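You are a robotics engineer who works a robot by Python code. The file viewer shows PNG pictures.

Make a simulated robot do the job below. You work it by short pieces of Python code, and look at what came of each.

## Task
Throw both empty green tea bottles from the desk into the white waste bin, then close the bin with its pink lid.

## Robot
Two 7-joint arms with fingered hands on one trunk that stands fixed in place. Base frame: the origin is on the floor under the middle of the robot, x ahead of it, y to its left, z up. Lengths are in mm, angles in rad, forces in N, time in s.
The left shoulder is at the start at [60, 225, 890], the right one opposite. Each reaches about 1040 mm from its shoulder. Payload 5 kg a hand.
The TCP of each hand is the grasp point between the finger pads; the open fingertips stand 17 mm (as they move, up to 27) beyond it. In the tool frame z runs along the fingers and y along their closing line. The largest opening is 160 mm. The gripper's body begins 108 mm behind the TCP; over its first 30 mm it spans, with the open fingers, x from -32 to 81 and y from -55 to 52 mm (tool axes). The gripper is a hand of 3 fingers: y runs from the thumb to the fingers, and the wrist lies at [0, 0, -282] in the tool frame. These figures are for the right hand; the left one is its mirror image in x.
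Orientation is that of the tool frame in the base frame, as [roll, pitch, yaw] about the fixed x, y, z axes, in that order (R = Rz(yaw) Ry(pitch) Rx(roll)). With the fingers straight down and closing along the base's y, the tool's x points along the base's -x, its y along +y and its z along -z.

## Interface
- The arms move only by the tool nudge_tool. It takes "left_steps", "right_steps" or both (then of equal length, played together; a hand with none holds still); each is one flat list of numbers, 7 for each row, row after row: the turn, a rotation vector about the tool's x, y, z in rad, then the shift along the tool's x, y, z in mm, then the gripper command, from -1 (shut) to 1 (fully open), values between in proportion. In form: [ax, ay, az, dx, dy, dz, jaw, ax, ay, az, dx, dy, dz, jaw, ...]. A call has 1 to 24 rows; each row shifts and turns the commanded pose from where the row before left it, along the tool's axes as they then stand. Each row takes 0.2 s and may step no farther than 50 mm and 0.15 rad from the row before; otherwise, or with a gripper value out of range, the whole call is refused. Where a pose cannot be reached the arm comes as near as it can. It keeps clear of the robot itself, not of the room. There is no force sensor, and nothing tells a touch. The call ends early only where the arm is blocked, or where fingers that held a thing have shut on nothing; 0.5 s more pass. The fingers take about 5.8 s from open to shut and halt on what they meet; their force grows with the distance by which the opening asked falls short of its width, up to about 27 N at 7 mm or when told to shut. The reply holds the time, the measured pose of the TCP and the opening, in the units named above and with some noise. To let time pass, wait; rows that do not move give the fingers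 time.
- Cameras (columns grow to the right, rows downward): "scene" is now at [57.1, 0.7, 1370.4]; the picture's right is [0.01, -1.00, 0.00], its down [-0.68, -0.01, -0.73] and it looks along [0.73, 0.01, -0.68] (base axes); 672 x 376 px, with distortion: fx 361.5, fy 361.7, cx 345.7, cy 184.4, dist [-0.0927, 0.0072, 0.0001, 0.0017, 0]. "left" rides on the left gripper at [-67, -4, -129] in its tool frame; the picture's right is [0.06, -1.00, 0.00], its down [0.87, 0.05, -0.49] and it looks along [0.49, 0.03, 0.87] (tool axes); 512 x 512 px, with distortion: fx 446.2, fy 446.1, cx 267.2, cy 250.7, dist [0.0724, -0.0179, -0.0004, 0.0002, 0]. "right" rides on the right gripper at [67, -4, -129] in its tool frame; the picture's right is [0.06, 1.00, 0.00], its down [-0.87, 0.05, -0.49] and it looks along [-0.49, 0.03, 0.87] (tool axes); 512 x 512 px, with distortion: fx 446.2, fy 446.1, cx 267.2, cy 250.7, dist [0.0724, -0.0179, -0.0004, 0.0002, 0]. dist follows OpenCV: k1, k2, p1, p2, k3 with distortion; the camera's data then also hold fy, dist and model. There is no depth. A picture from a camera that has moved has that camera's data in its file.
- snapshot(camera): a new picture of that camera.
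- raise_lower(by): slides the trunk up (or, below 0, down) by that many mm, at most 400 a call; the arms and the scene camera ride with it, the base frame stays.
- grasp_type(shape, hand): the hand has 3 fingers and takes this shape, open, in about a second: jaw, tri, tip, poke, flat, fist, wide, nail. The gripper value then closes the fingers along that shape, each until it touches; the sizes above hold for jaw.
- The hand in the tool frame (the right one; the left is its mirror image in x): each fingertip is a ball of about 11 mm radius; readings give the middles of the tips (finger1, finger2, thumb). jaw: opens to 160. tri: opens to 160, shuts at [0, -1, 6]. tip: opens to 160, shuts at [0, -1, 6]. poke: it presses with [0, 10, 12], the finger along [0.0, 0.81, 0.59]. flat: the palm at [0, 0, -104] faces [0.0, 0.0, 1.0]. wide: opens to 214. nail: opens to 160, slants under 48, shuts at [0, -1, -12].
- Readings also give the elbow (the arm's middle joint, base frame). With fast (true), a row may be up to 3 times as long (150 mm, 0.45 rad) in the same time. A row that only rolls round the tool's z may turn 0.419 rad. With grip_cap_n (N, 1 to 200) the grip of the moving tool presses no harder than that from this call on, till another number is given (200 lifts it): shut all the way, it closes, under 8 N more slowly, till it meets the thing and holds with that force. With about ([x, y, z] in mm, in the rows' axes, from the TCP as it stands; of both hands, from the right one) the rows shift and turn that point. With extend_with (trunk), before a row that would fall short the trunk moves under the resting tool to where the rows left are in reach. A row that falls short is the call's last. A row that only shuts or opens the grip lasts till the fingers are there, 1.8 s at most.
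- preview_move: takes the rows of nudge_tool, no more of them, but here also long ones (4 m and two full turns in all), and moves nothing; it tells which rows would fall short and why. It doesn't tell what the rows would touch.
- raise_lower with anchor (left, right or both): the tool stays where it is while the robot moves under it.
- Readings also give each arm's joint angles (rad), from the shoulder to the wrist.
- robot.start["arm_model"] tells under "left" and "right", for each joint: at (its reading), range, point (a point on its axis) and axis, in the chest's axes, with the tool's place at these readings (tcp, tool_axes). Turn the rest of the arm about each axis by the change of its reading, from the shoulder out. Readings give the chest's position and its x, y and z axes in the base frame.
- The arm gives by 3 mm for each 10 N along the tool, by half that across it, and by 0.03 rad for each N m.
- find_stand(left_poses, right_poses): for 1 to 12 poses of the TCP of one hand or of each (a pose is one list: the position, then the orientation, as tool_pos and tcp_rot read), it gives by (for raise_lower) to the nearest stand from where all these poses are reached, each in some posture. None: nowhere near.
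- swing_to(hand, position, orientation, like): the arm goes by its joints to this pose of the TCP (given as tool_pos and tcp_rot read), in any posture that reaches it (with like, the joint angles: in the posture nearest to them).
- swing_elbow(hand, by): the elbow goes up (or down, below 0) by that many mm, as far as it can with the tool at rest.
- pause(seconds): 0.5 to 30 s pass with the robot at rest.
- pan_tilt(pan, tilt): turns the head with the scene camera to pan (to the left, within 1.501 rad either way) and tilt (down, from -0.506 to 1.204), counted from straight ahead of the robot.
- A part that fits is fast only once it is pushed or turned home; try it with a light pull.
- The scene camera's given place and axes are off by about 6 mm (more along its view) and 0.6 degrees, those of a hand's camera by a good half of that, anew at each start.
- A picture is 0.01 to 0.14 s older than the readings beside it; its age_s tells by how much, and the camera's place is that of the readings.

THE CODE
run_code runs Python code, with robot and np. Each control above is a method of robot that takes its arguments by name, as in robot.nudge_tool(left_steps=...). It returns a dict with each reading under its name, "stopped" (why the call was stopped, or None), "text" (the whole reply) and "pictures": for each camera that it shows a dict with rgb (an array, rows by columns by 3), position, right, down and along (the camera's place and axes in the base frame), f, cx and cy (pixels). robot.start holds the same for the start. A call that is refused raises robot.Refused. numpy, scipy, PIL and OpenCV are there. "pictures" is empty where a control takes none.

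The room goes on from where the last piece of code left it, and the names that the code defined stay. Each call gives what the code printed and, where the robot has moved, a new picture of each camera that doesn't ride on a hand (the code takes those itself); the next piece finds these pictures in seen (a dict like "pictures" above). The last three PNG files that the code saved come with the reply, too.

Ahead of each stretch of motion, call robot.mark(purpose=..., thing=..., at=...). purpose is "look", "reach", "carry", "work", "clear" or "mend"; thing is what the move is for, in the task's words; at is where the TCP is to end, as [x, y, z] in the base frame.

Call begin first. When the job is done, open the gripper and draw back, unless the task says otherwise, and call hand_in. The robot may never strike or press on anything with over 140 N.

Request:
begin()

```text
The code runs in /workdir/runs/start0.
time_s: 0.0
left_tool_pos: [510.8, 153.6, 1100.9]
left_tcp_rot: [-3.14, 0.0, -3.141]
left_grip_width: 160.0
left_shape: jaw
left_fingertips: [[-14.5, 91.0, 6.8], [15.1, 90.7, 6.0], [0.1, -92.0, 4.7]]
left_joint angles: [-0.541, 0.307, -0.084, 1.182, -1.115, 2.267, 1.164]
left_elbow: [198.1, 276.4, 1265.6]
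right_tool_pos: [532.5, -246.9, 1165.7]
right_tcp_rot: [-3.141, -0.002, -3.141]
right_grip_width: 159.9
right_shape: jaw
right_fingertips: [[15.2, 90.8, 7.2], [-14.7, 90.1, 7.1], [-0.3, -92.2, 4.7]]
right_joint angles: [-0.468, 0.412, -0.246, 0.754, -1.552, 2.841, -2.73]
right_elbow: [239.3, -271.1, 1249.6]
trunk travel left (down, up): [-278.0, 312.0]
chest position: [-0.3, -0.3, 889.5]
chest axes: [[1.0, -0.0002, -0.0001], [0.0002, 1.0, 0.0], [0.0001, 0.0, 1.0]]
head pan, tilt: [0.009, 0.754]
at 0 s; pictures: scene
```

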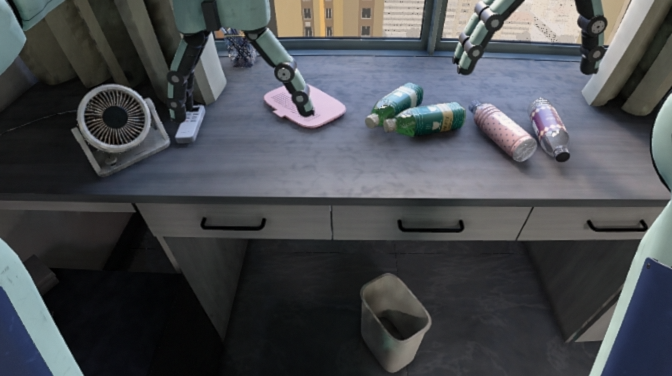

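```python
import cv2, json
from PIL import Image
print(robot.start.keys())
print(robot.start['arm_model'])
pics={}
for c in ['scene','left','right']:
    r=robot.snapshot(camera=c)
    p=r['pictures'][c]; pics[c]=p
    print(c,{k:v for k,v in p.items() if k!='rgb'})
    im=Image.fromarray(p['rgb'])
    s=2 if c!='scene' else 3
    im.resize((im.width*s,im.height*s),Image.LANCZOS).save(c+'.png')
```

```text
dict_keys(['stopped', 'text', 'time_s', 'left_tool_pos', 'left_tcp_rot', 'left_grip_width', 'left_shape', 'left_fingertips', 'left_joint angles', 'left_elbow', 'right_tool_pos', 'right_tcp_rot', 'right_grip_width', 'right_shape', 'right_fingertips', 'right_joint angles', 'right_elbow', 'trunk travel left (down, up)', 'chest position', 'chest axes', 'head pan, tilt', 'pictures', 'arm_model'])
{'left': {'at': [-0.54123, 0.3077, -0.0836, 1.18089, -1.11474, 2.26736, 1.16379], 'range': [[-2.25147, 2.25147], [-1.46608, 2.05949], [-2.56563, 2.56563], [0.03491, 2.56563], [-2.86234, 2.86234], [-2.86234, 2.86234], [-3.00197, 3.00197]], 'point': [[59.9, 166.3, -160.3], [59.9, 224.8, 0.1], [91.2, 246.5, 114.4], [197.5, 277.9, 375.7], [294.9, 247.6, 438.1], [509.1, 153.9, 493.6], [509.1, 153.9, 423.6]], 'axis': [[-0.0001, 0.3429, 0.9394], [0.5152, 0.8051, -0.2939], [-0.2595, -0.1802, -0.9488], [0.4453, 0.8494, -0.2831], [-0.8913, 0.3902, -0.231], [-0.3427, 0.7953, 0.5001], [-0.0002, 0.0, 1.0]], 'slides': [False, False, False, False, False, False, False], 'tcp': [509.1, 153.9, 211.8], 'tool_axes': [[-1.0, 0.0002, -0.0002], [0.0002, 1.0, 0.0], [0.0002, 0.0, -1.0]]}, 'right': {'at': [-0.46827, 0.41137, -0.24592, 0.75363, -1.55177, 2.84175, -2.73022], 'range': [[-2.25147, 2.25147], [-1.46608, 2.05949], [-2.56563, 2.56563], [0.03491, 2.56563], [-2.86234, 2.86234], [-2.86234, 2.86234],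 [-3.00197, 3.00197]], 'point': [[59.9, -166.3, -160.3], [59.9, -224.8, 0.1], [102.9, -242.3, 111.3], [238.4, -271.1, 359.1], [321.5, -271.9, 445.0], [532.5, -247.0, 557.2], [532.6, -246.9, 487.2]], 'axis': [[0.0001, 0.3429, -0.9394], [-0.4513, 0.8383, 0.306], [0.3567, -0.1448, 0.9229], [-0.2387, 0.941, 0.2399], [0.8782, 0.1037, 0.4669], [0.7942, 0.3462, -0.4994], [0.0008, 0.0003, -1.0]], 'slides': [False, False, False, False, False, False, False], 'tcp': [532.8, -246.9, 275.4], 'tool_axes': [[-1.0, 0.0004, -0.0008], [0.0004, 1.0, 0.0003], [0.0008, 0.0003, -1.0]]}}
scene {'position': array([5.7100e+01, 7.0000e-01, 1.3704e+03]), 'right': array([ 0.0083, -1.    ,  0.    ]), 'down': array([-0.6849, -0.0057, -0.7286]), 'along': array([ 0.7286,  0.0061, -0.6849]), 'f': 361.5, 'cx': 345.7, 'cy': 184.4, 'fy': 361.7, 'dist': array([-0.0927,  0.0072,  0.0001,  0.0017,  0.    ]), 'model': 'radial', 'age_s': 0.034}
left {'position': array([ 575.8,  150.6, 1229.8]), 'right': array([-6.29e-02, -9.98e-01, -5.00e-04]), 'down': array([-0.8691,  0.0545,  0.4915]), 'along': array([-0.4905,  0.0313, -0.8708]), 'f': 446.2, 'cx': 267.2, 'cy': 250.7, 'fy': 446.1, 'dist': array([ 0.0724, -0.0179, -0.0004,  0.0002,  0.    ]), 'model': 'radial', 'age_s': 0.021}
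right {'position': array([ 465.9, -251.7, 1294.9]), 'right': array([-0.0612,  0.9981, -0.001 ]), 'down': array([0.8695, 0.0538, 0.4911]), 'along': array([ 0.4902,  0.0291, -0.8711]), 'f': 446.2, 'cx': 267.2, 'cy': 250.7, 'fy': 446.1, 'dist': array([ 0.0724, -0.0179, -0.0004,  0.0002,  0.    ]), 'model': 'radial', 'age_s': 0.031}
at 0 s; pictures: left.png, right.png
```

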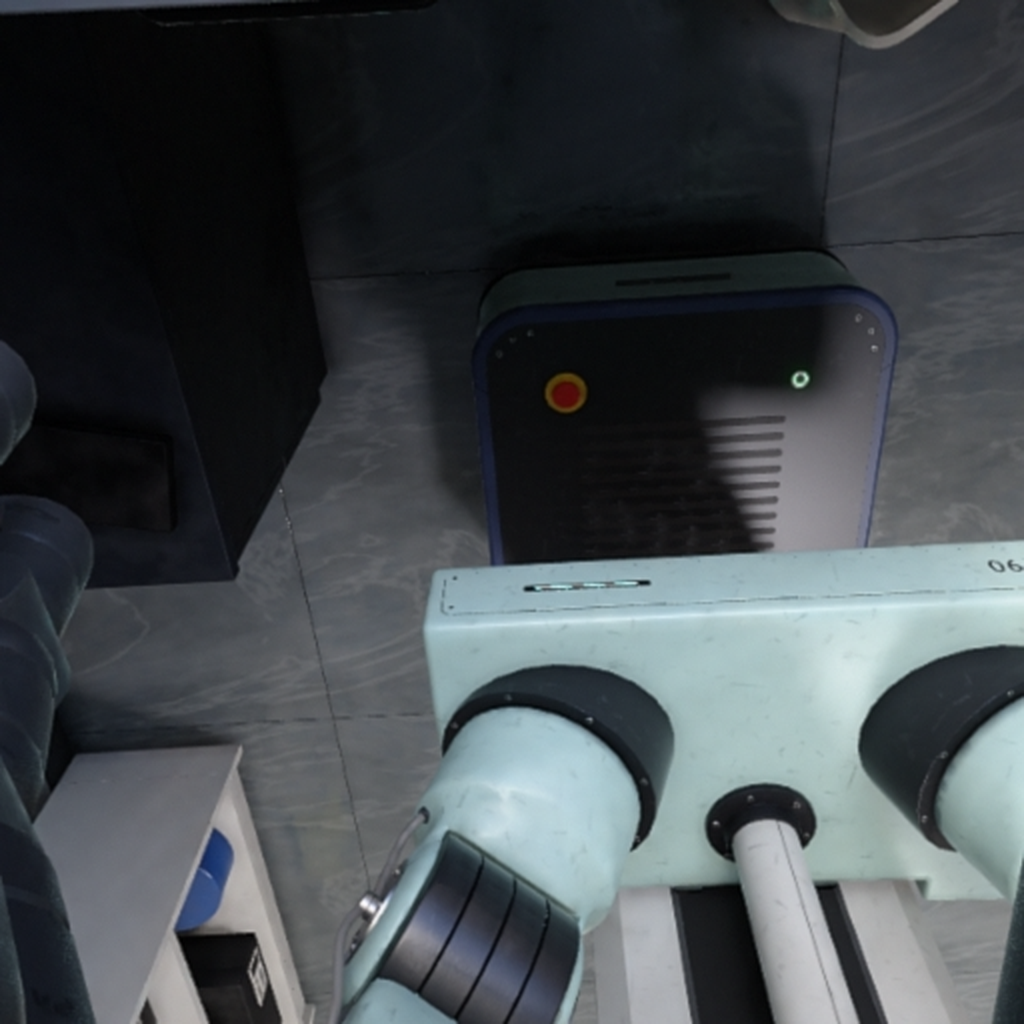

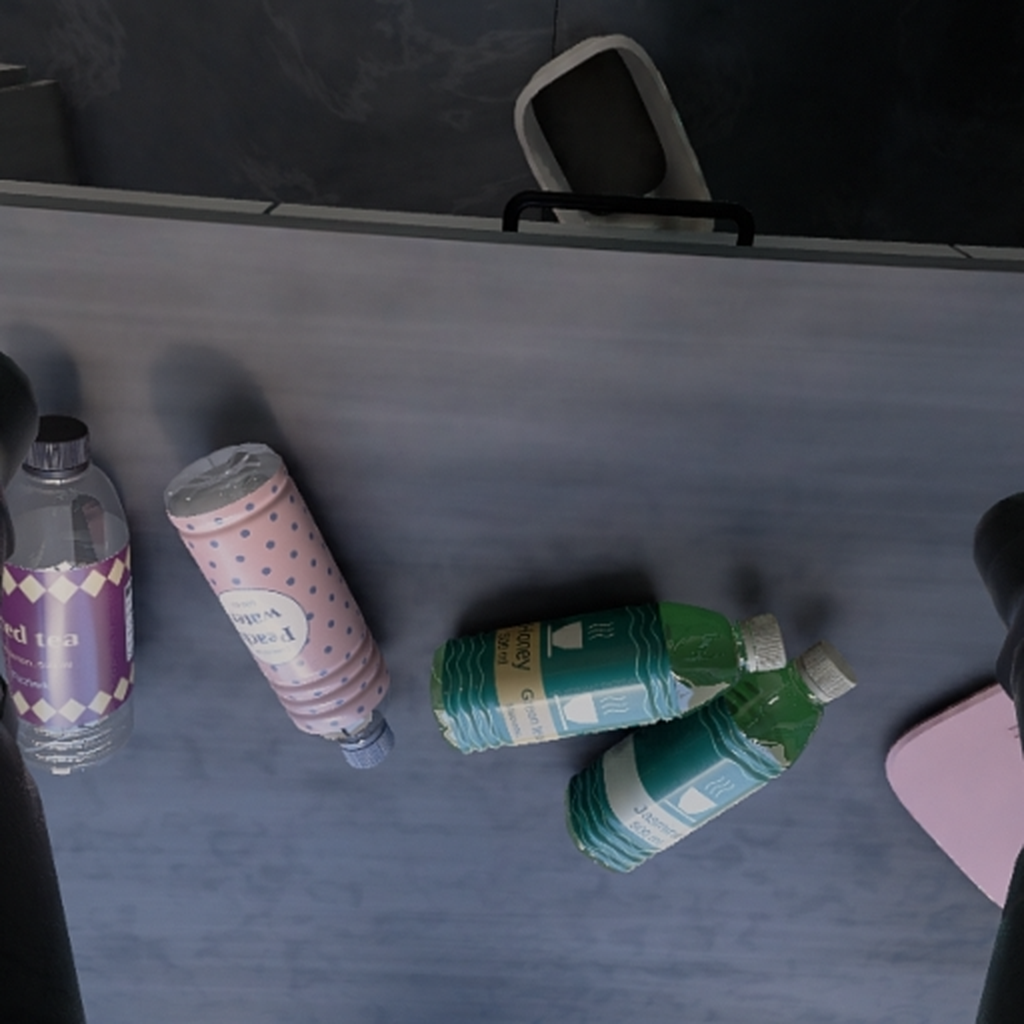

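View /workdir/runs/start0/scene.png

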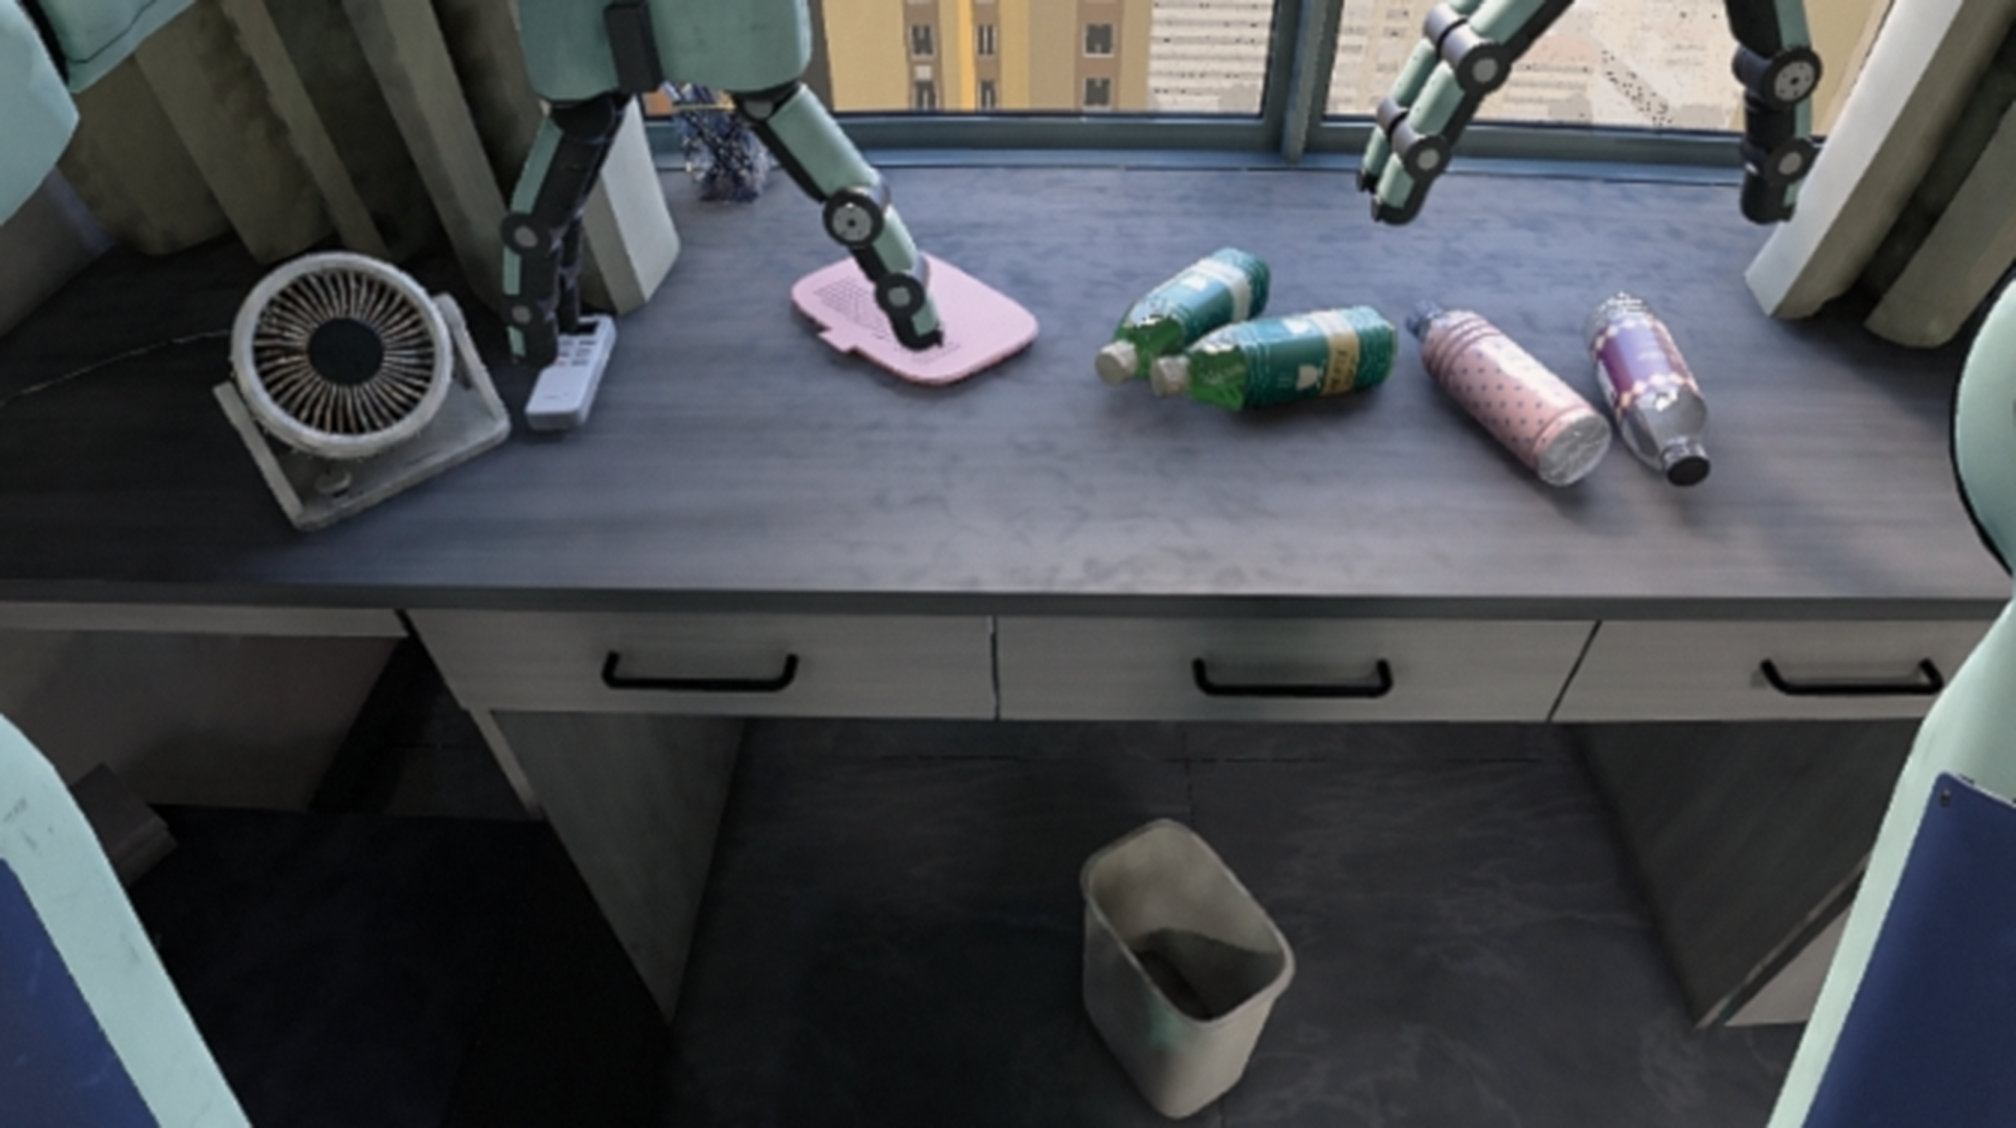

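```python
from scipy.spatial.transform import Rotation as Rot
np.set_printoptions(precision=3,suppress=True)
def K(p): return np.array([[p['f'],0,p['cx']],[0,p['fy'],p['cy']],[0,0,1.]])
def CR(p):
    M=np.array([p['right'],p['down'],p['along']],float).T
    u,s,vt=np.linalg.svd(M); return u@vt
def ray(p,u,v):
    n=cv2.undistortPointsIter(np.array([[[u,v]]],float),K(p),np.array(p['dist'],float),None,None,(3,100,1e-10))[0,0]
    d=CR(p)@np.array([n[0],n[1],1]); return np.array(p['position'],float),d/np.linalg.norm(d)
def onz(p,u,v,z):
    o,d=ray(p,u,v); return o+d*(z-o[2])/d[2]
def proj(p,P):
    P=np.atleast_2d(np.array(P,float)); Q=(P-p['position'])@CR(p)
    return cv2.projectPoints(Q,np.zeros(3),np.zeros(3),K(p),np.array(p['dist'],float))[0][:,0]
def tri(*obs):
    A=np.zeros((3,3));b=np.zeros(3);rs=[]
    for p,u,v in obs:
        o,d=ray(p,u,v);M=np.eye(3)-np.outer(d,d);A+=M;b+=M@o;rs.append((o,M))
    X=np.linalg.solve(A,b);return X,[round(float(np.linalg.norm(M@(X-o))),1) for o,M in rs]
def crop(p,x0,y0,x1,y1,s,name,gamma=1.0,grid=10,pts=None):
    a=p['rgb'][y0:y1,x0:x1].astype(float)/255
    a=(a**gamma*255).astype(np.uint8)
    a=cv2.resize(a,None,fx=s,fy=s,interpolation=cv2.INTER_CUBIC).copy()
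    if grid:
        for x in range((x0//grid+1)*grid,x1,grid):
            X=int((x-x0+.5)*s); cv2.line(a,(X,0),(X,8),(255,255,0),1); cv2.putText(a,str(x),(X-12,20),0,0.4,(255,255,0),1)
            for y in range((y0//grid+1)*grid,y1,grid): cv2.circle(a,(X,int((y-y0+.5)*s)),1,(255,255,0),-1)
        for y in range((y0//grid+1)*grid,y1,grid):
            Y=int((y-y0+.5)*s); cv2.line(a,(0,Y),(8,Y),(255,255,0),1); cv2.putText(a,str(y),(10,Y+4),0,0.4,(255,255,0),1)
    if pts is not None:
        for q in proj(p,pts): cv2.circle(a,(int((q[0]-x0+.5)*s),int((q[1]-y0+.5)*s)),2,(255,0,0),-1)
    Image.fromarray(a).save(name)
S0,L0,R0=pics['scene'],pics['left'],pics['right']
def s3(u,v): return (S0,(u+.5)/3-.5,(v+.5)/3-.5)
def r2(u,v): return (R0,(u+.5)/2-.5,(v+.5)/2-.5)
print('cap A',tri(s3(1168,376),r2(762,643)))
print('cap B',tri(s3(1117,362),r2(826,672)))
print('black cap',tri(s3(1688,470),r2(58,430)))
print('handle r',tri(s3(1384,690),r2(515,200)))
print('handle l',tri(s3(1205,688),r2(742,212)))
print('bin near corner',tri(s3(1205,1022),r2(620,38)))
crop(S0,340,255,450,376,9,'a.png',0.6)
crop(R0,240,0,380,130,8,'b.png',0.6)
crop(S0,250,70,360,140,10,'c.png',1.3)
```

```text
cap A (array([787.542, -98.496, 879.14 ]), [1.6, 1.6])
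cap B (array([804.828, -58.069, 880.877]), [1.5, 1.5])
black cap (array([ 672.213, -477.674,  881.764]), [0.6, 0.6])
handle r (array([ 572.988, -255.392,  746.814]), [2.5, 2.5])
handle l (array([ 572.225, -121.109,  748.667]), [3.2, 3.2])
bin near corner (array([ 504.221, -164.2  ,  315.595]), [5.2, 5.2])
at 0 s; pictures: a.png, b.png, c.png
```

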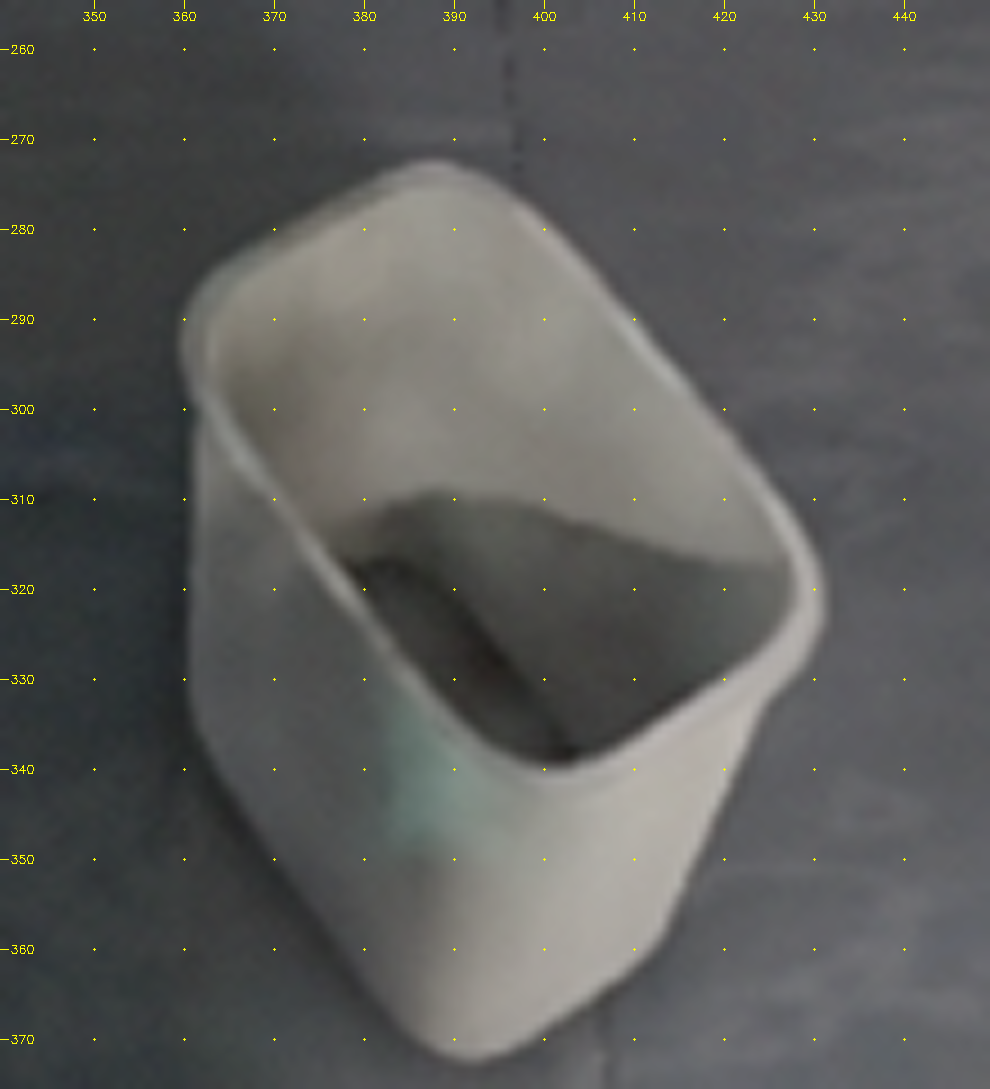

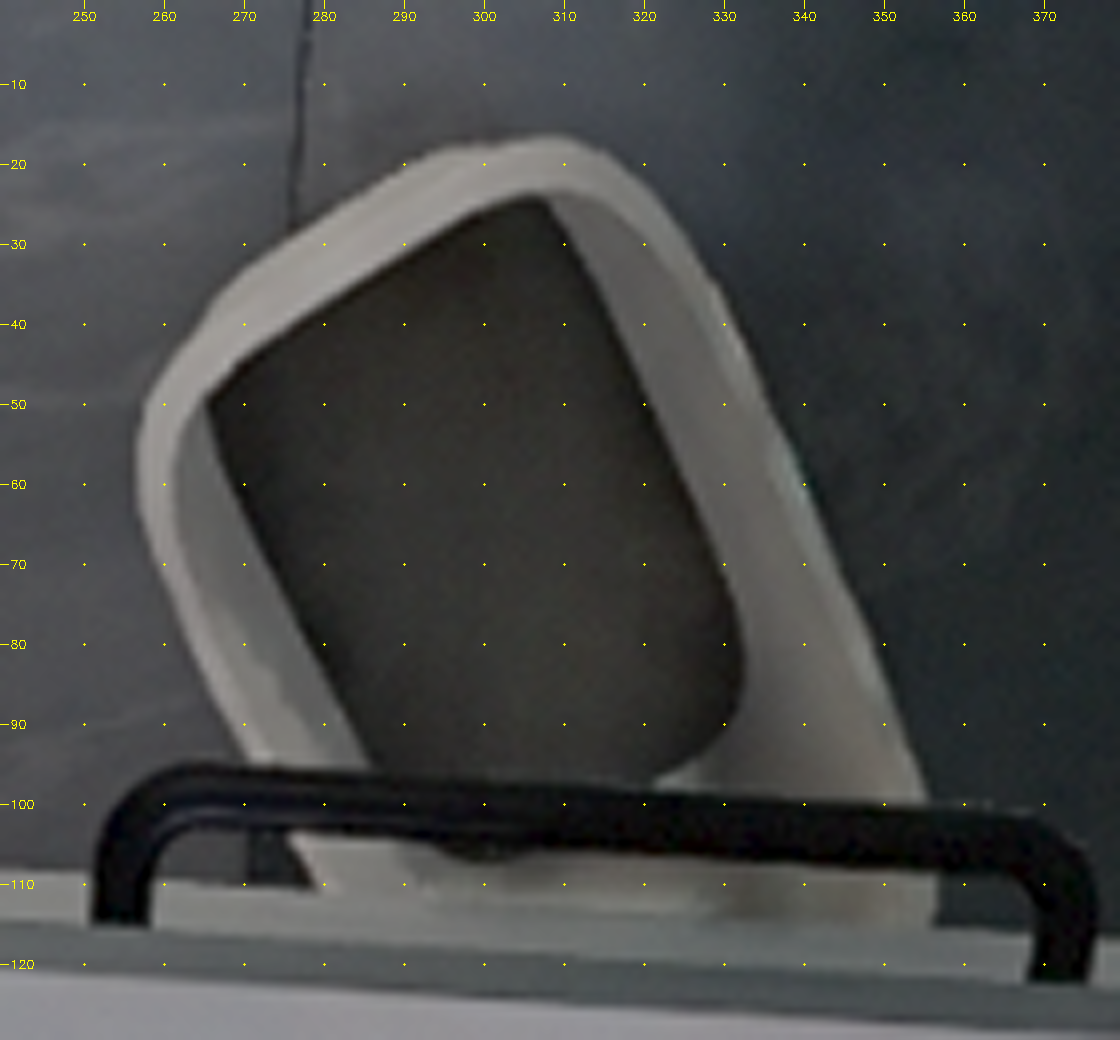

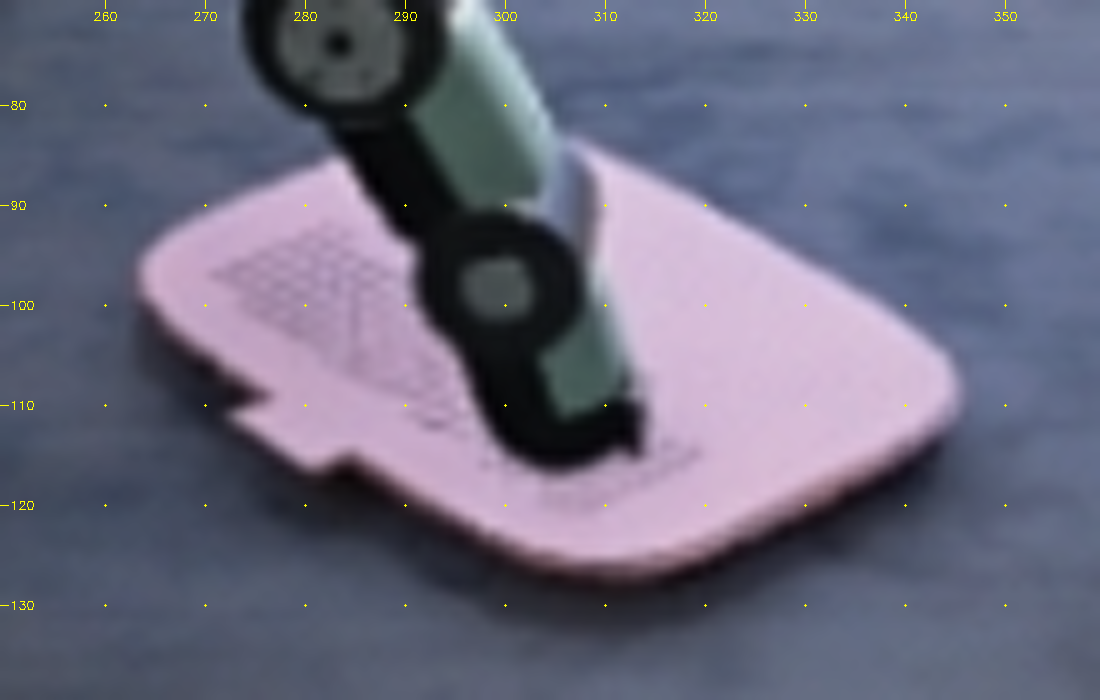

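```python
rimS=[(387,272.3),(393,274),(400,279),(410,290),(420,301.5),(428,311.5),(431,320),(429.5,327),(364,285),(372,280),(380,275),(359.5,292),(361,298),(370,311.5),(380,324.5)]
rimR=[(309,16.5),(320,22),(330,36),(340,58),(350,84),(256.5,58),(258,49),(260,73),(270,94)]
for z in (240,270,300,330):
    print(z); print(np.array([onz(S0,u,v,z)[:2] for u,v in rimS]).round().tolist()); print(np.array([onz(R0,u,v,z)[:2] for u,v in rimR]).round().tolist())
print('floor',[onz(S0,u,v,0).round() for u,v in [(361,335),(385,369),(392,372.5),(412,360)]])
for z in (835,845,855):
    print('edge',z,onz(*s3(1000,590),z),onz(*s3(1600,596),z),onz(*r2(500,243),z),onz(*r2(900,265),z))
print('drawer gap',tri(s3(995,620),r2(968,257)),tri(s3(1598,622),r2(266,213)))
print('drawer bottom',tri(s3(997,718),r2(953,245)),tri(s3(1550,720),r2(277,203)))
print('lid corner',tri((S0,345.5,108),r2(886,762)))
crop(R0,200,280,512,470,4,'a.png',0.8,20)
crop(L0,370,0,512,60,8,'b.png',0.6)
crop(S0,355,70,480,150,9,'c.png',1.0)
```

```text
240
[[793.0, -144.0], [786.0, -165.0], [765.0, -188.0], [720.0, -219.0], [676.0, -249.0], [638.0, -271.0], [608.0, -276.0], [584.0, -268.0], [740.0, -58.0], [761.0, -87.0], [782.0, -117.0], [712.0, -42.0], [689.0, -47.0], [639.0, -76.0], [593.0, -107.0]]
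[[500.0, -164.0], [509.0, -140.0], [533.0, -116.0], [574.0, -89.0], [624.0, -59.0], [584.0, -269.0], [566.0, -266.0], [613.0, -260.0], [655.0, -235.0]]
270
[[774.0, -140.0], [767.0, -160.0], [746.0, -183.0], [703.0, -213.0], [659.0, -242.0], [623.0, -264.0], [593.0, -269.0], [570.0, -261.0], [722.0, -57.0], [742.0, -85.0], [762.0, -114.0], [695.0, -41.0], [672.0, -45.0], [623.0, -74.0], [578.0, -104.0]]
[[499.0, -167.0], [508.0, -144.0], [531.0, -120.0], [571.0, -94.0], [620.0, -65.0], [581.0, -268.0], [564.0, -266.0], [609.0, -259.0], [650.0, -235.0]]
300
[[754.0, -136.0], [747.0, -156.0], [728.0, -178.0], [685.0, -208.0], [643.0, -235.0], [608.0, -256.0], [579.0, -262.0], [556.0, -253.0], [704.0, -55.0], [723.0, -83.0], [743.0, -111.0], [677.0, -40.0], [655.0, -44.0], [608.0, -72.0], [564.0, -101.0]]
[[498.0, -169.0], [506.0, -147.0], [529.0, -124.0], [567.0, -98.0], [615.0, -70.0], [577.0, -268.0], [561.0, -266.0], [605.0, -259.0], [645.0, -236.0]]
330
[[735.0, -132.0], [728.0, -152.0], [709.0, -173.0], [668.0, -202.0], [627.0, -229.0], [592.0, -249.0], [564.0, -254.0], [542.0, -246.0], [686.0, -54.0], [705.0, -80.0], [724.0, -108.0], [660.0, -38.0], [639.0, -43.0], [592.0, -70.0], [550.0, -98.0]]
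[[497.0, -172.0], [505.0, -150.0], [527.0, -128.0], [564.0, -103.0], [611.0, -75.0], [574.0, -267.0], [558.0, -265.0], [601.0, -259.0], [639.0, -236.0]]
floor [array([663., -53.,   0.]), array([ 534., -138.,    0.]), array([ 521., -163.,    0.]), array([ 566., -240.,    0.])]
edge 835 [590.033  31.686 835.   ] [ 586.757 -392.719  835.   ] [ 575.746 -263.136  835.   ] [575.585 -59.919 835.   ]
edge 845 [580.079  31.108 845.   ] [ 576.864 -385.37   845.   ] [ 573.357 -262.887  845.   ] [573.2   -64.089 845.   ]
edge 855 [570.125  30.529 855.   ] [ 566.971 -378.022  855.   ] [ 570.969 -262.639  855.   ] [570.815 -68.259 855.   ]
drawer gap (array([594.577,  20.748, 779.413]), [21.4, 21.4]) (array([ 569.11 , -383.789,  828.237]), [3.1, 3.1])
drawer bottom (array([598.754,  37.311, 679.449]), [1.3, 1.3]) (array([ 597.847, -413.245,  679.326]), [1.5, 1.5])
lid corner (array([895.042,   7.192, 859.678]), [2.2, 2.2])
at 0 s; pictures: a.png, b.png, c.png
```

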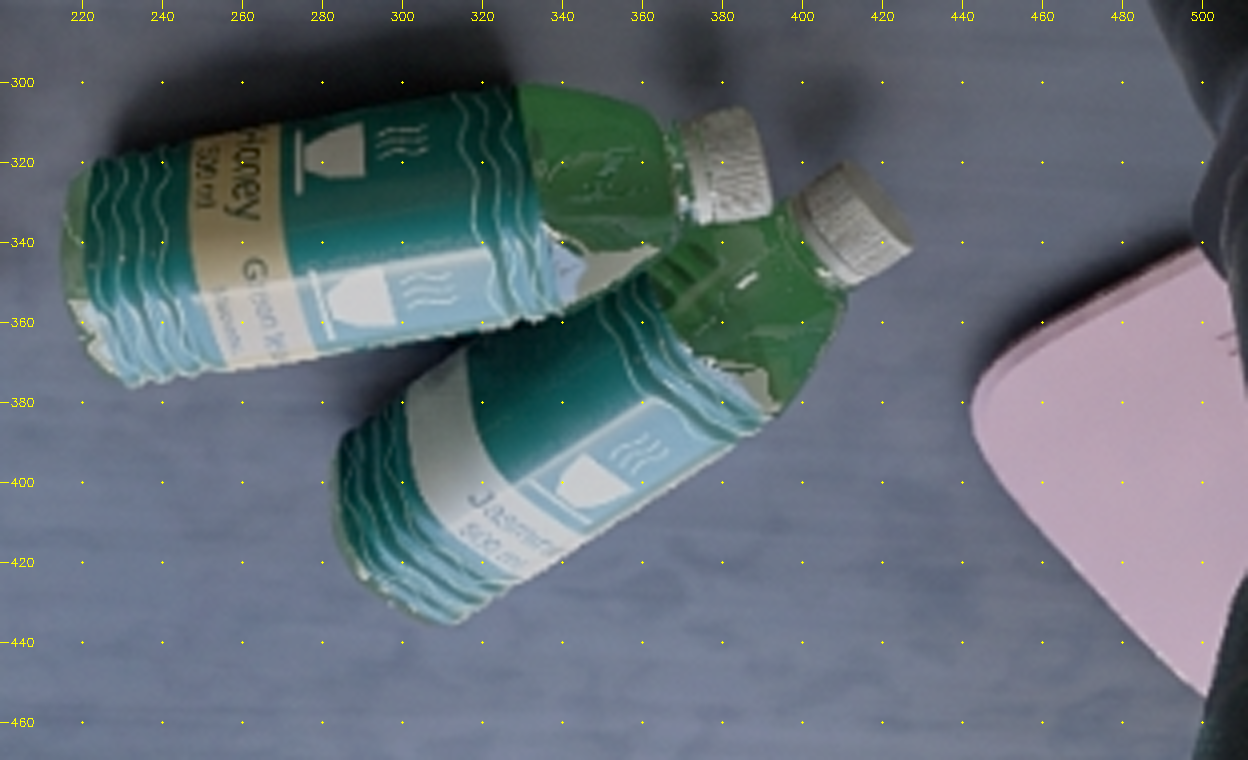

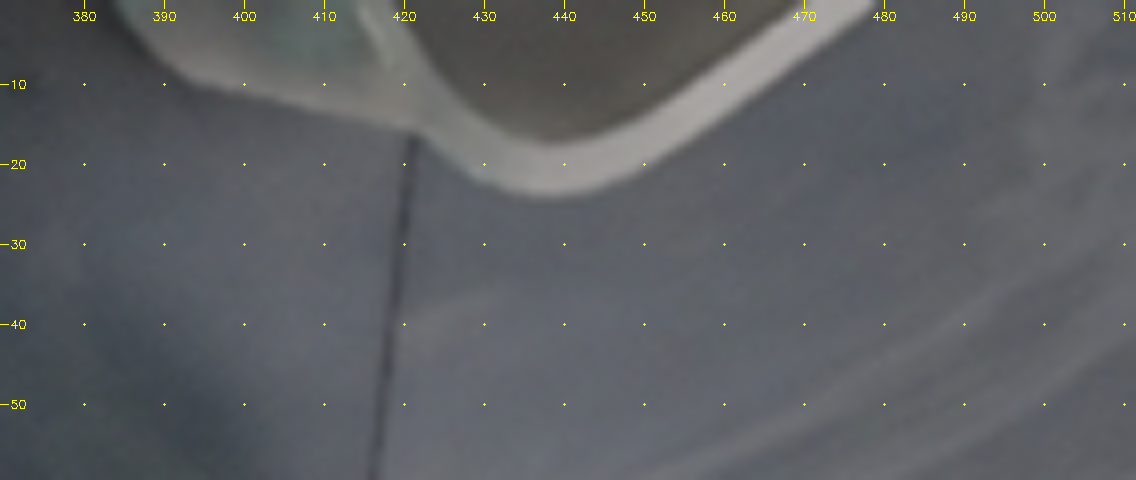

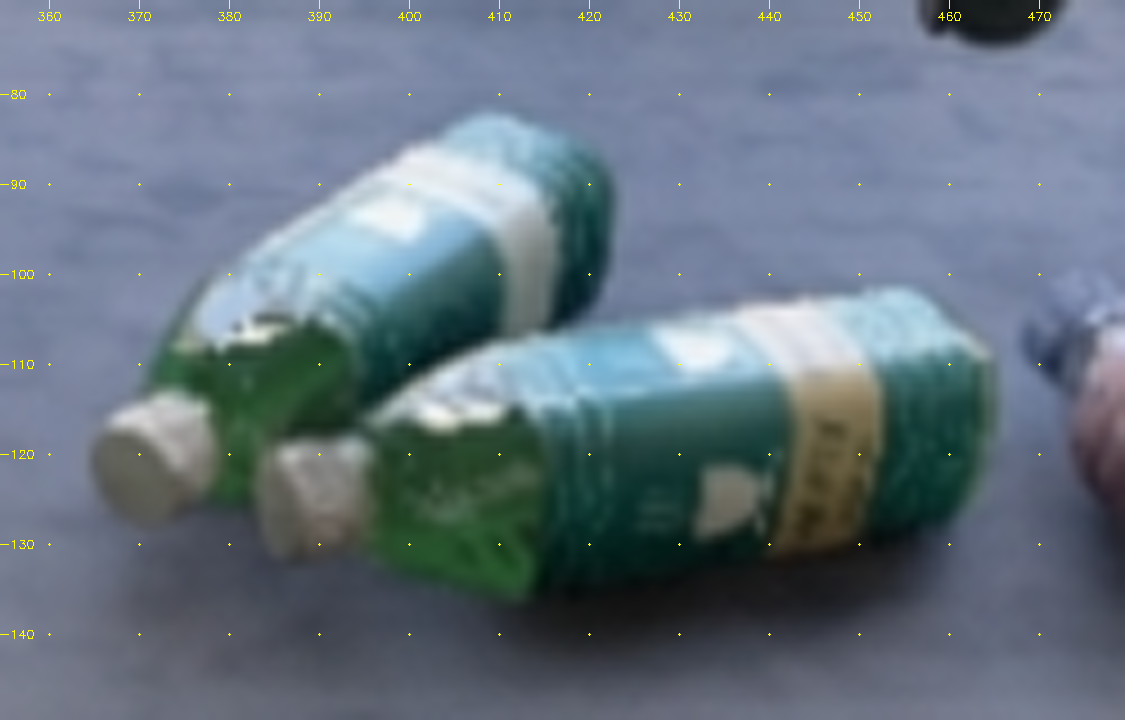

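```python
print('lid',np.array([onz(S0,u,v,861)[:2] for u,v in [(263.3,97),(270,104),(276,109),(285,115),(300,123),(310,126),(320,123.5),(340,113.5),(345.5,108),(340,101.5),(320,89.5),(308,83.5),(283,85.3),(270,91.3),(272,111),(280.5,116.7)]]).round().tolist())
print('A bottom',tri((S0,462,115),(R0,219,347)), 'B bottom',tri((S0,413,92),(R0,294,414)))
print('A cup top',tri((S0,431.5,107.5),(R0,289.5,354)),'A cup side',tri((S0,435,125.5),(R0,283.5,317.5)),'B cup top',tri((S0,398,93.5),(R0,348,399.5)))
print('A sil',[onz(R0,u,v,880).round() for u,v in [(223,318.5),(329,300.5),(232,376),(338,358)]])
print('B sil',[onz(R0,u,v,880).round() for u,v in [(285,388),(316,367),(314,435),(393,383)]])
print('A silS',[onz(S0,u,v,880).round() for u,v in [(455,101.5),(410,107.5),(458,128),(413,136.5)]])
print('pink cap',tri((S0,473,106),r2(368,745)))
print('base front',[onz(L0,u/2,v/2,0).round() for u,v in [(520,268),(810,252)]])
r=robot.preview_move(right_steps=[0,0,1.3,-200,0,100,0.2])
print(r)
```

```text
lid [[956.0, 240.0], [917.0, 215.0], [891.0, 194.0], [862.0, 166.0], [824.0, 123.0], [811.0, 96.0], [822.0, 72.0], [869.0, 22.0], [896.0, 8.0], [930.0, 24.0], [998.0, 83.0], [1034.0, 121.0], [1024.0, 194.0], [988.0, 226.0], [881.0, 203.0], [854.0, 176.0]]
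A bottom (array([ 838.171, -287.486,  878.854]), [0.7, 0.7]) B bottom (array([ 963.303, -182.337,  869.623]), [4.3, 4.3])
A cup top (array([ 819.061, -203.073,  908.91 ]), [2.9, 2.9]) A cup side (array([ 792.102, -211.635,  875.938]), [1.9, 1.9]) B cup top (array([ 884.984, -127.257,  909.66 ]), [2.2, 2.2])
A sil [array([ 793., -284.,  880.]), array([ 760., -164.,  880.]), array([ 883., -271.,  880.]), array([ 845., -142.,  880.])]
B sil [array([ 900., -203.,  880.]), array([ 861., -167.,  880.]), array([ 985., -156.,  880.]), array([881., -67., 880.])]
A silS [array([ 903., -283.,  880.]), array([ 870., -158.,  880.]), array([ 779., -263.,  880.]), array([ 742., -149.,  880.])]
pink cap (array([ 886.781, -330.573,  875.444]), [2.4, 2.4])
base front [array([252., 191.,   0.]), array([ 246., -201.,    0.])]
{'stopped': None, 'text': 'right hand would fall short: row 1 (row 1: joint 6 at its end (1 is at the shoulder); short by 141.0 mm and 0.82 rad; the last pose is in reach with the trunk moved by 250.0 mm; with extend_with the robot looks for a place from which the rows are in reach)\nright fingertips at the last pose, as now bent (base frame): [[816.0, -208.0, 1058.0], [824.0, -237.0, 1058.0], [644.0, -271.0, 1060.0]]', 'right hand would fall short': 'row 1 (row 1: joint 6 at its end (1 is at the shoulder); short by 141.0 mm and 0.82 rad; the last pose is in reach with the trunk moved by 250.0 mm; with extend_with the robot looks for a place from which the rows are in reach)', 'right fingertips at the last pose, as now bent (base frame)': [[816.0, -208.0, 1058.0], [824.0, -237.0, 1058.0], [644.0, -271.0, 1060.0]], 'pictures': {}}
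at 0 s; pictures: scene
```

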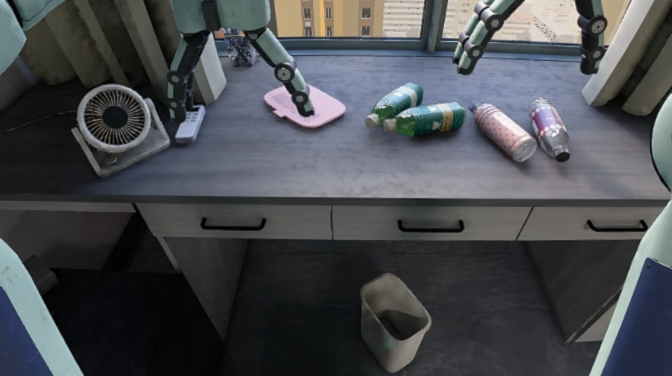

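```python
from scipy.optimize import least_squares
AM=robot.start['arm_model']
def fk(h,q,chest):
    m=AM[h];R=np.eye(3);t=np.zeros(3);pts=[]
    for i in range(7):
        p=np.array(m['point'][i]);a=np.array(m['axis'][i]);a=a/np.linalg.norm(a)
        pts.append(R@p+t+chest)
        Ri=Rot.from_rotvec(a*(q[i]-m['at'][i])).as_matrix()
        t=t+R@(p-Ri@p);R=R@Ri
    return R@np.array(m['tcp'])+t+chest,R@np.array(m['tool_axes']).T,np.array(pts)
def ik(h,P,R,q0,chest,w=0.5):
    rg=np.array(AM[h]['range']);q0=np.clip(q0,rg[:,0]+1e-3,rg[:,1]-1e-3)
    def f(q):
        p,r,_=fk(h,q,chest);return np.r_[p-P,300*Rot.from_matrix(r@R.T).as_rotvec(),w*(q-q0)]
    s=least_squares(f,q0,bounds=(rg[:,0],rg[:,1]));e=f(s.x)
    return s.x,np.linalg.norm(e[:6])
def unit(v): v=np.array(v,float);return v/np.linalg.norm(v)
def frame(z,x):
    z=unit(z);x=np.array(x,float);x=unit(x-z*(x@z));return np.array([x,np.cross(z,x),z]).T
def rot(ax,deg): return Rot.from_rotvec(unit(ax)*np.radians(deg)).as_matrix()
def rpy(R): return Rot.from_matrix(R).as_euler('xyz')
def hd(deg): return np.array([np.cos(np.radians(deg)),np.sin(np.radians(deg)),0])
Z=np.array([0,0,1.])
q0=np.array(robot.start['right_joint angles'])
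for j4 in (0.035,0.2,0.4,0.6,1.0):
    q=q0.copy();q[3]=j4;pts=fk('right',q,np.zeros(3))[2];print(j4,np.linalg.norm(pts[5]-pts[1]))
axA=unit([787.5-838.2,-98.5+287.5,0]);print(axA,np.degrees(np.arctan2(axA[1],axA[0])))
GA=np.array([838.2,-287.5,878])+axA*65
print(GA)
for tilt in (0,6,12):
    RA=rot(axA,-tilt)@frame(-Z,axA)
    for dz in (100,150,200,250):
        q,e=ik('right',GA,RA,q0,np.array([0,0,889.5+dz]));print(tilt,dz,RA[:,2],q,round(e,1))
    print(robot.find_stand(right_poses=[list(GA)+list(rpy(RA))])['text'])
```

```text
0.035 756.2309011434014
0.2 759.0027813082593
0.4 755.4694871741291
0.6 744.4188593085506
1.0 700.2880542944944
[-0.259  0.966  0.   ] 105.0162913697296
[ 821.359 -224.72   878.   ]
0 100 [ 0.  0. -1.] [-0.079  1.266 -0.015  0.206 -1.017  2.032 -0.904] 15.7
0 150 [ 0.  0. -1.] [-0.051  1.327  0.04   0.206 -1.032  1.963 -0.863] 8.7
0 200 [ 0.  0. -1.] [-0.023  1.388  0.096  0.206 -1.049  1.889 -0.82 ] 4.2
0 250 [ 0.  0. -1.] [ 0.003  1.451  0.131  0.205 -1.048  1.807 -0.777] 2.0
by: None
6 100 [ 0.101  0.027 -0.995] [-0.067  1.339  0.132  0.035 -1.166  2.079 -0.964] 2.9
6 150 [ 0.101  0.027 -0.995] [-0.043  1.401  0.163  0.035 -1.152  2.005 -0.925] 9.9
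6 200 [ 0.101  0.027 -0.995] [-0.019  1.464  0.191  0.035 -1.137  1.924 -0.885] 14.5
6 250 [ 0.101  0.027 -0.995] [ 0.004  1.527  0.215  0.035 -1.118  1.838 -0.844] 16.7
by: None
12 100 [ 0.201  0.054 -0.978] [-0.056  1.334  0.192  0.035 -1.155  2.002 -0.93 ] 23.6
12 150 [ 0.201  0.054 -0.978] [-0.032  1.397  0.222  0.035 -1.142  1.93  -0.896] 30.6
12 200 [ 0.201  0.054 -0.978] [-0.008  1.461  0.248  0.035 -1.127  1.85  -0.86 ] 35.2
12 250 [ 0.201  0.054 -0.978] [-0.046  1.098 -0.137  0.965 -0.492  1.034 -0.458] 0.0
by: 200.0
at 0 s; pictures: scene
```

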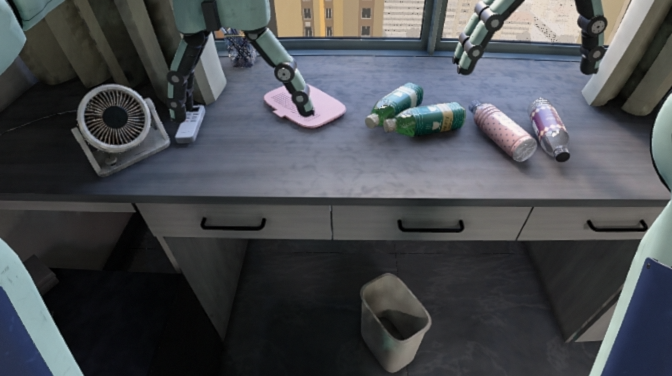

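```python
def grasp_frame(ax,side,axial):
    # tool x toward the cap; fingers lean toward the bottle's bottom by axial, and away from the robot by side
    a=np.radians(axial); z=-Z*np.cos(a)-ax*np.sin(a)
    return rot(ax,-side)@frame(z,ax)
RA=grasp_frame(axA,10,20)
axB=unit([804.8-960,-58+181,0]);GB=np.array([960,-181,878.])+75*axB
RB=grasp_frame(axB,10,35)
RD=frame(hd(30)*np.cos(np.radians(35))-Z*np.sin(np.radians(35)),Z)
P=lambda p,R:[float(v) for v in list(p)+list(rpy(R))]
print(robot.find_stand(right_poses=[P(GA,RA),P(GB,RB),P([650,-135,360],RD)])['text'])
robot.mark(purpose='reach',thing='first green tea bottle',at=[float(v) for v in GA])
st=robot.raise_lower(by=150,anchor='right');print(st['text'])
S1=robot.snapshot(camera='scene')['pictures']['scene']
crop(S1,255,110,365,180,10,'a.png',1.3)
```

```text
by: 100.0
time_s: 2.7
left_tool_pos: [509.0, 152.4, 1251.1]
left_tcp_rot: [-3.14, 0.0, -3.141]
left_grip_width: 160.0
left_shape: jaw
left_fingertips: [[-14.5, 91.0, 6.8], [15.1, 90.7, 6.0], [0.1, -92.0, 4.7]]
left_joint angles: [-0.539, 0.307, -0.08, 1.185, -1.114, 2.264, 1.168]
left_elbow: [199.0, 278.7, 1416.2]
right_tool_pos: [532.1, -247.7, 1164.0]
right_tcp_rot: [-3.141, -0.002, -3.141]
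right_grip_width: 160.0
right_shape: jaw
right_fingertips: [[14.3, 89.7, 5.6], [-15.2, 89.8, 5.6], [-0.3, -92.2, 4.7]]
right_joint angles: [-0.284, 0.237, -0.051, 1.421, -0.942, 1.908, -1.934]
right_elbow: [187.5, -324.7, 1410.1]
trunk travel left (down, up): [-428.0, 162.0]
chest position: [-0.6, -0.1, 1040.1]
chest axes: [[1.0, 0.0, 0.0], [0.0, 1.0, 0.0], [0.0, 0.0, 1.0]]
head pan, tilt: [0.009, 0.754]
at 3 s; pictures: scene, a.png
```

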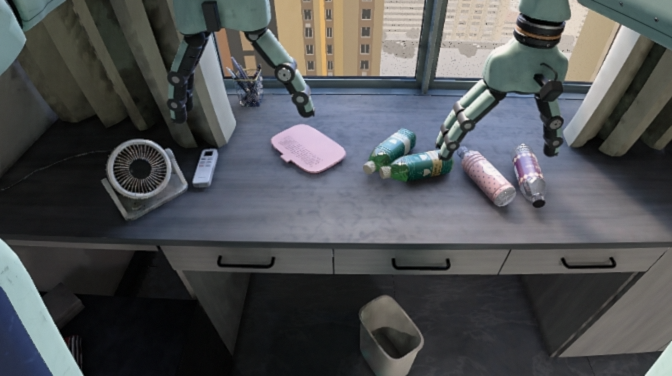

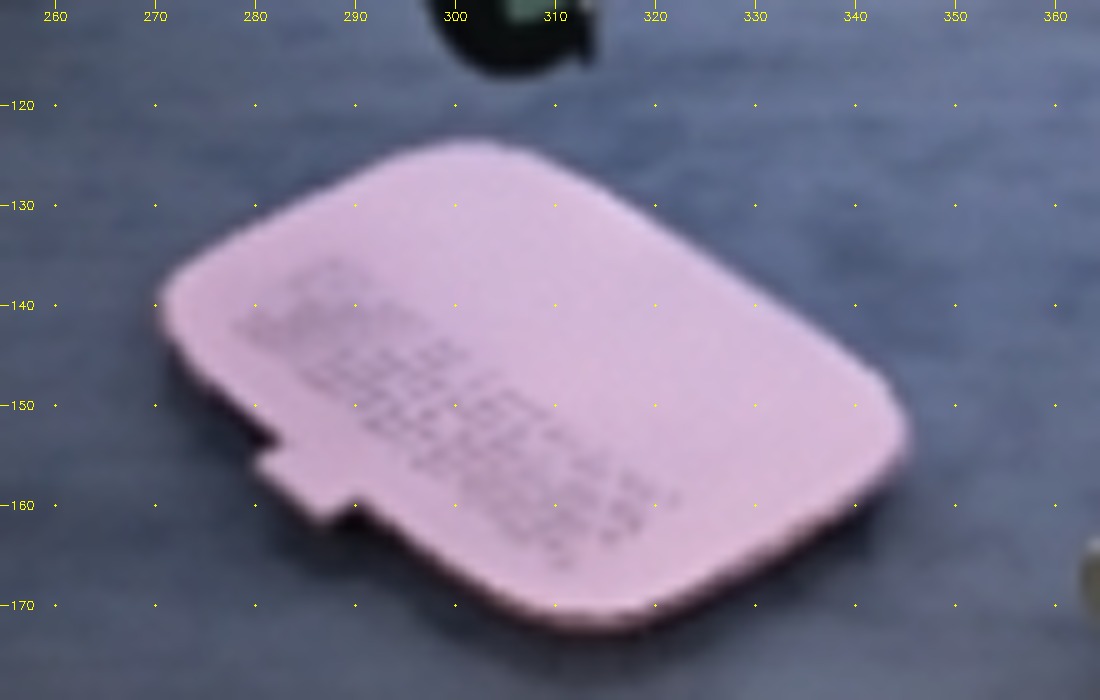

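```python
from scipy.interpolate import CubicSpline, PchipInterpolator
from scipy.spatial.transform import RotationSpline
def cur(h): return np.array(st[h+'_tool_pos'],float),Rot.from_euler('xyz',st[h+'_tcp_rot']).as_matrix()
def jaw(w,full=160.): return float(np.clip(2*w/full-1,-1,1))
def path(wps,vmax=45,wmax=0.135,n=None,ramp=2.0):
    Ps=np.array([w[0] for w in wps],float);Rs=Rot.from_matrix(np.array([w[1] for w in wps]))
    seg=[max(np.linalg.norm(Ps[i+1]-Ps[i])/vmax,(Rs[i].inv()*Rs[i+1]).magnitude()/wmax,1e-3) for i in range(len(Ps)-1)]
    t=np.r_[0,np.cumsum(seg)];fp=PchipInterpolator(t,Ps);fr=RotationSpline(t,Rs)
    tt=np.linspace(0,t[-1],600);pp=fp(tt);rr=fr(tt)
    c=np.r_[0,np.cumsum(np.maximum(np.linalg.norm(np.diff(pp,axis=0),axis=1)/vmax,(rr[:-1].inv()*rr[1:]).magnitude()/wmax))]
    def prof(n): k=np.arange(n);return np.minimum(1,np.minimum(k+1,n-k)/(ramp+1e-9))
    if n is None:
        n=1
        while prof(n).sum()<c[-1]: n+=1
    s=np.r_[0,np.cumsum(prof(n))];s=s/s[-1]*c[-1];ts=np.interp(s,c,tt)
    return list(zip(fp(ts),fr(ts).as_matrix()))
def rows(poses,g):
    out=[];g=np.broadcast_to(g,(len(poses)-1,))
    for (p0,r0),(p1,r1),gg in zip(poses[:-1],poses[1:],g):
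        out+=list(Rot.from_matrix(r0.T@r1).as_rotvec())+list(r0.T@(p1-p0))+[gg]
    return [float(v) for v in out]
def prev(h,poses,g=0): 
    t=robot.preview_move(**{h+'_steps':rows(poses,g)})['text'];print(len(poses)-1,'rows:',t);return t
def show(h): print(st['time_s'],st['stopped'],h,st[h+'_tool_pos'],st[h+'_tcp_rot'],'w',st[h+'_grip_width'],'q',st[h+'_joint angles'],'elbow',st[h+'_elbow'],'tips',st[h+'_fingertips'],'chest',st['chest position'])
def run(h,poses,g,**kw):
    global st
    st=robot.nudge_tool(**{h+'_steps':rows(poses,g)},**kw);show(h)
    p,r=cur(h);print('err',p-poses[-1][0],Rot.from_matrix(r@poses[-1][1].T).as_rotvec())
    extra=[k for k in st if k not in robot.start];
    if extra: print({k:st[k] for k in extra})
def snap(c,save=None,s=2,gamma=1.0):
    p=robot.snapshot(camera=c)['pictures'][c]
    if save: crop(p,0,0,p['rgb'].shape[1],p['rgb'].shape[0],s,save,gamma,50)
    return p
def sim(h,poses,q=None,chest=None,pr=True):
    q=np.array(st[h+'_joint angles']) if q is None else q
    chest=np.array(st['chest position']) if chest is None else chest
    for p,r in poses[1:]:
        q,e=ik(h,p,r,q,chest,w=2.0)
        pts=fk(h,q,chest)[2]
        if pr: print(p.round(),q.round(2),round(e,1),'el',pts[3].round(),'wr',pts[5].round())
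    return q
FL=lambda v:[float(x) for x in v]
preA=GA-RA[:,2]*95
pa=path([cur('right'),(preA,RA)])
prev('right',pa,jaw(92));q=sim('right',pa)
prev('right',pa+[(GA,RA)],jaw(92))
```

```text
12 rows: every row is in reach
right fingertips at the last pose, as now bent (base frame): [[884.0, -162.0, 973.0], [889.0, -189.0, 983.0], [713.0, -222.0, 947.0]]
[ 544. -245. 1155.] [-0.28  0.26 -0.05  1.42 -0.92  1.86 -1.85] 0.0 el [ 193. -320. 1409.] wr [ 540. -244. 1437.]
[ 568. -241. 1137.] [-0.28  0.29 -0.06  1.43 -0.89  1.76 -1.67] 0.0 el [ 207. -315. 1405.] wr [ 553. -236. 1418.]
[ 593. -236. 1119.] [-0.29  0.33 -0.08  1.43 -0.88  1.66 -1.5 ] 0.0 el [ 222. -308. 1400.] wr [ 568. -227. 1400.]
[ 617. -232. 1101.] [-0.3   0.38 -0.09  1.42 -0.86  1.58 -1.33] 0.0 el [ 238. -300. 1394.] wr [ 583. -217. 1380.]
[ 641. -227. 1083.] [-0.31  0.43 -0.11  1.4  -0.86  1.51 -1.17] 0.0 el [ 255. -291. 1387.] wr [ 599. -206. 1361.]
[ 665. -223. 1065.] [-0.32  0.49 -0.13  1.38 -0.86  1.45 -1.  ] 0.0 el [ 273. -279. 1378.] wr [ 616. -194. 1341.]
[ 689. -218. 1047.] [-0.33  0.55 -0.15  1.34 -0.86  1.4  -0.85] 0.0 el [ 292. -266. 1368.] wr [ 633. -181. 1321.]
[ 713. -213. 1029.] [-0.35  0.62 -0.18  1.29 -0.87  1.36 -0.7 ] 0.0 el [ 311. -251. 1354.] wr [ 652. -167. 1300.]
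[ 738. -209. 1011.] [-0.36  0.7  -0.21  1.23 -0.87  1.34 -0.56] 0.0 el [ 332. -234. 1338.] wr [ 673. -153. 1279.]
[ 762. -204.  993.] [-0.37  0.78 -0.24  1.15 -0.88  1.33 -0.43] 0.0 el [ 352. -217. 1318.] wr [ 694. -138. 1258.]
[ 786. -200.  975.] [-0.37  0.88 -0.27  1.04 -0.88  1.35 -0.32] 0.0 el [ 374. -198. 1292.] wr [ 717. -124. 1237.]
[ 798. -197.  966.] [-0.37  0.93 -0.29  0.98 -0.88  1.37 -0.27] 0.0 el [ 384. -189. 1277.] wr [ 729. -116. 1227.]
13 rows: every row is in reach
right fingertips at the last pose, as now bent (base frame): [[907.0, -189.0, 885.0], [913.0, -217.0, 896.0], [737.0, -249.0, 859.0]]
at 3 s; pictures: scene
```

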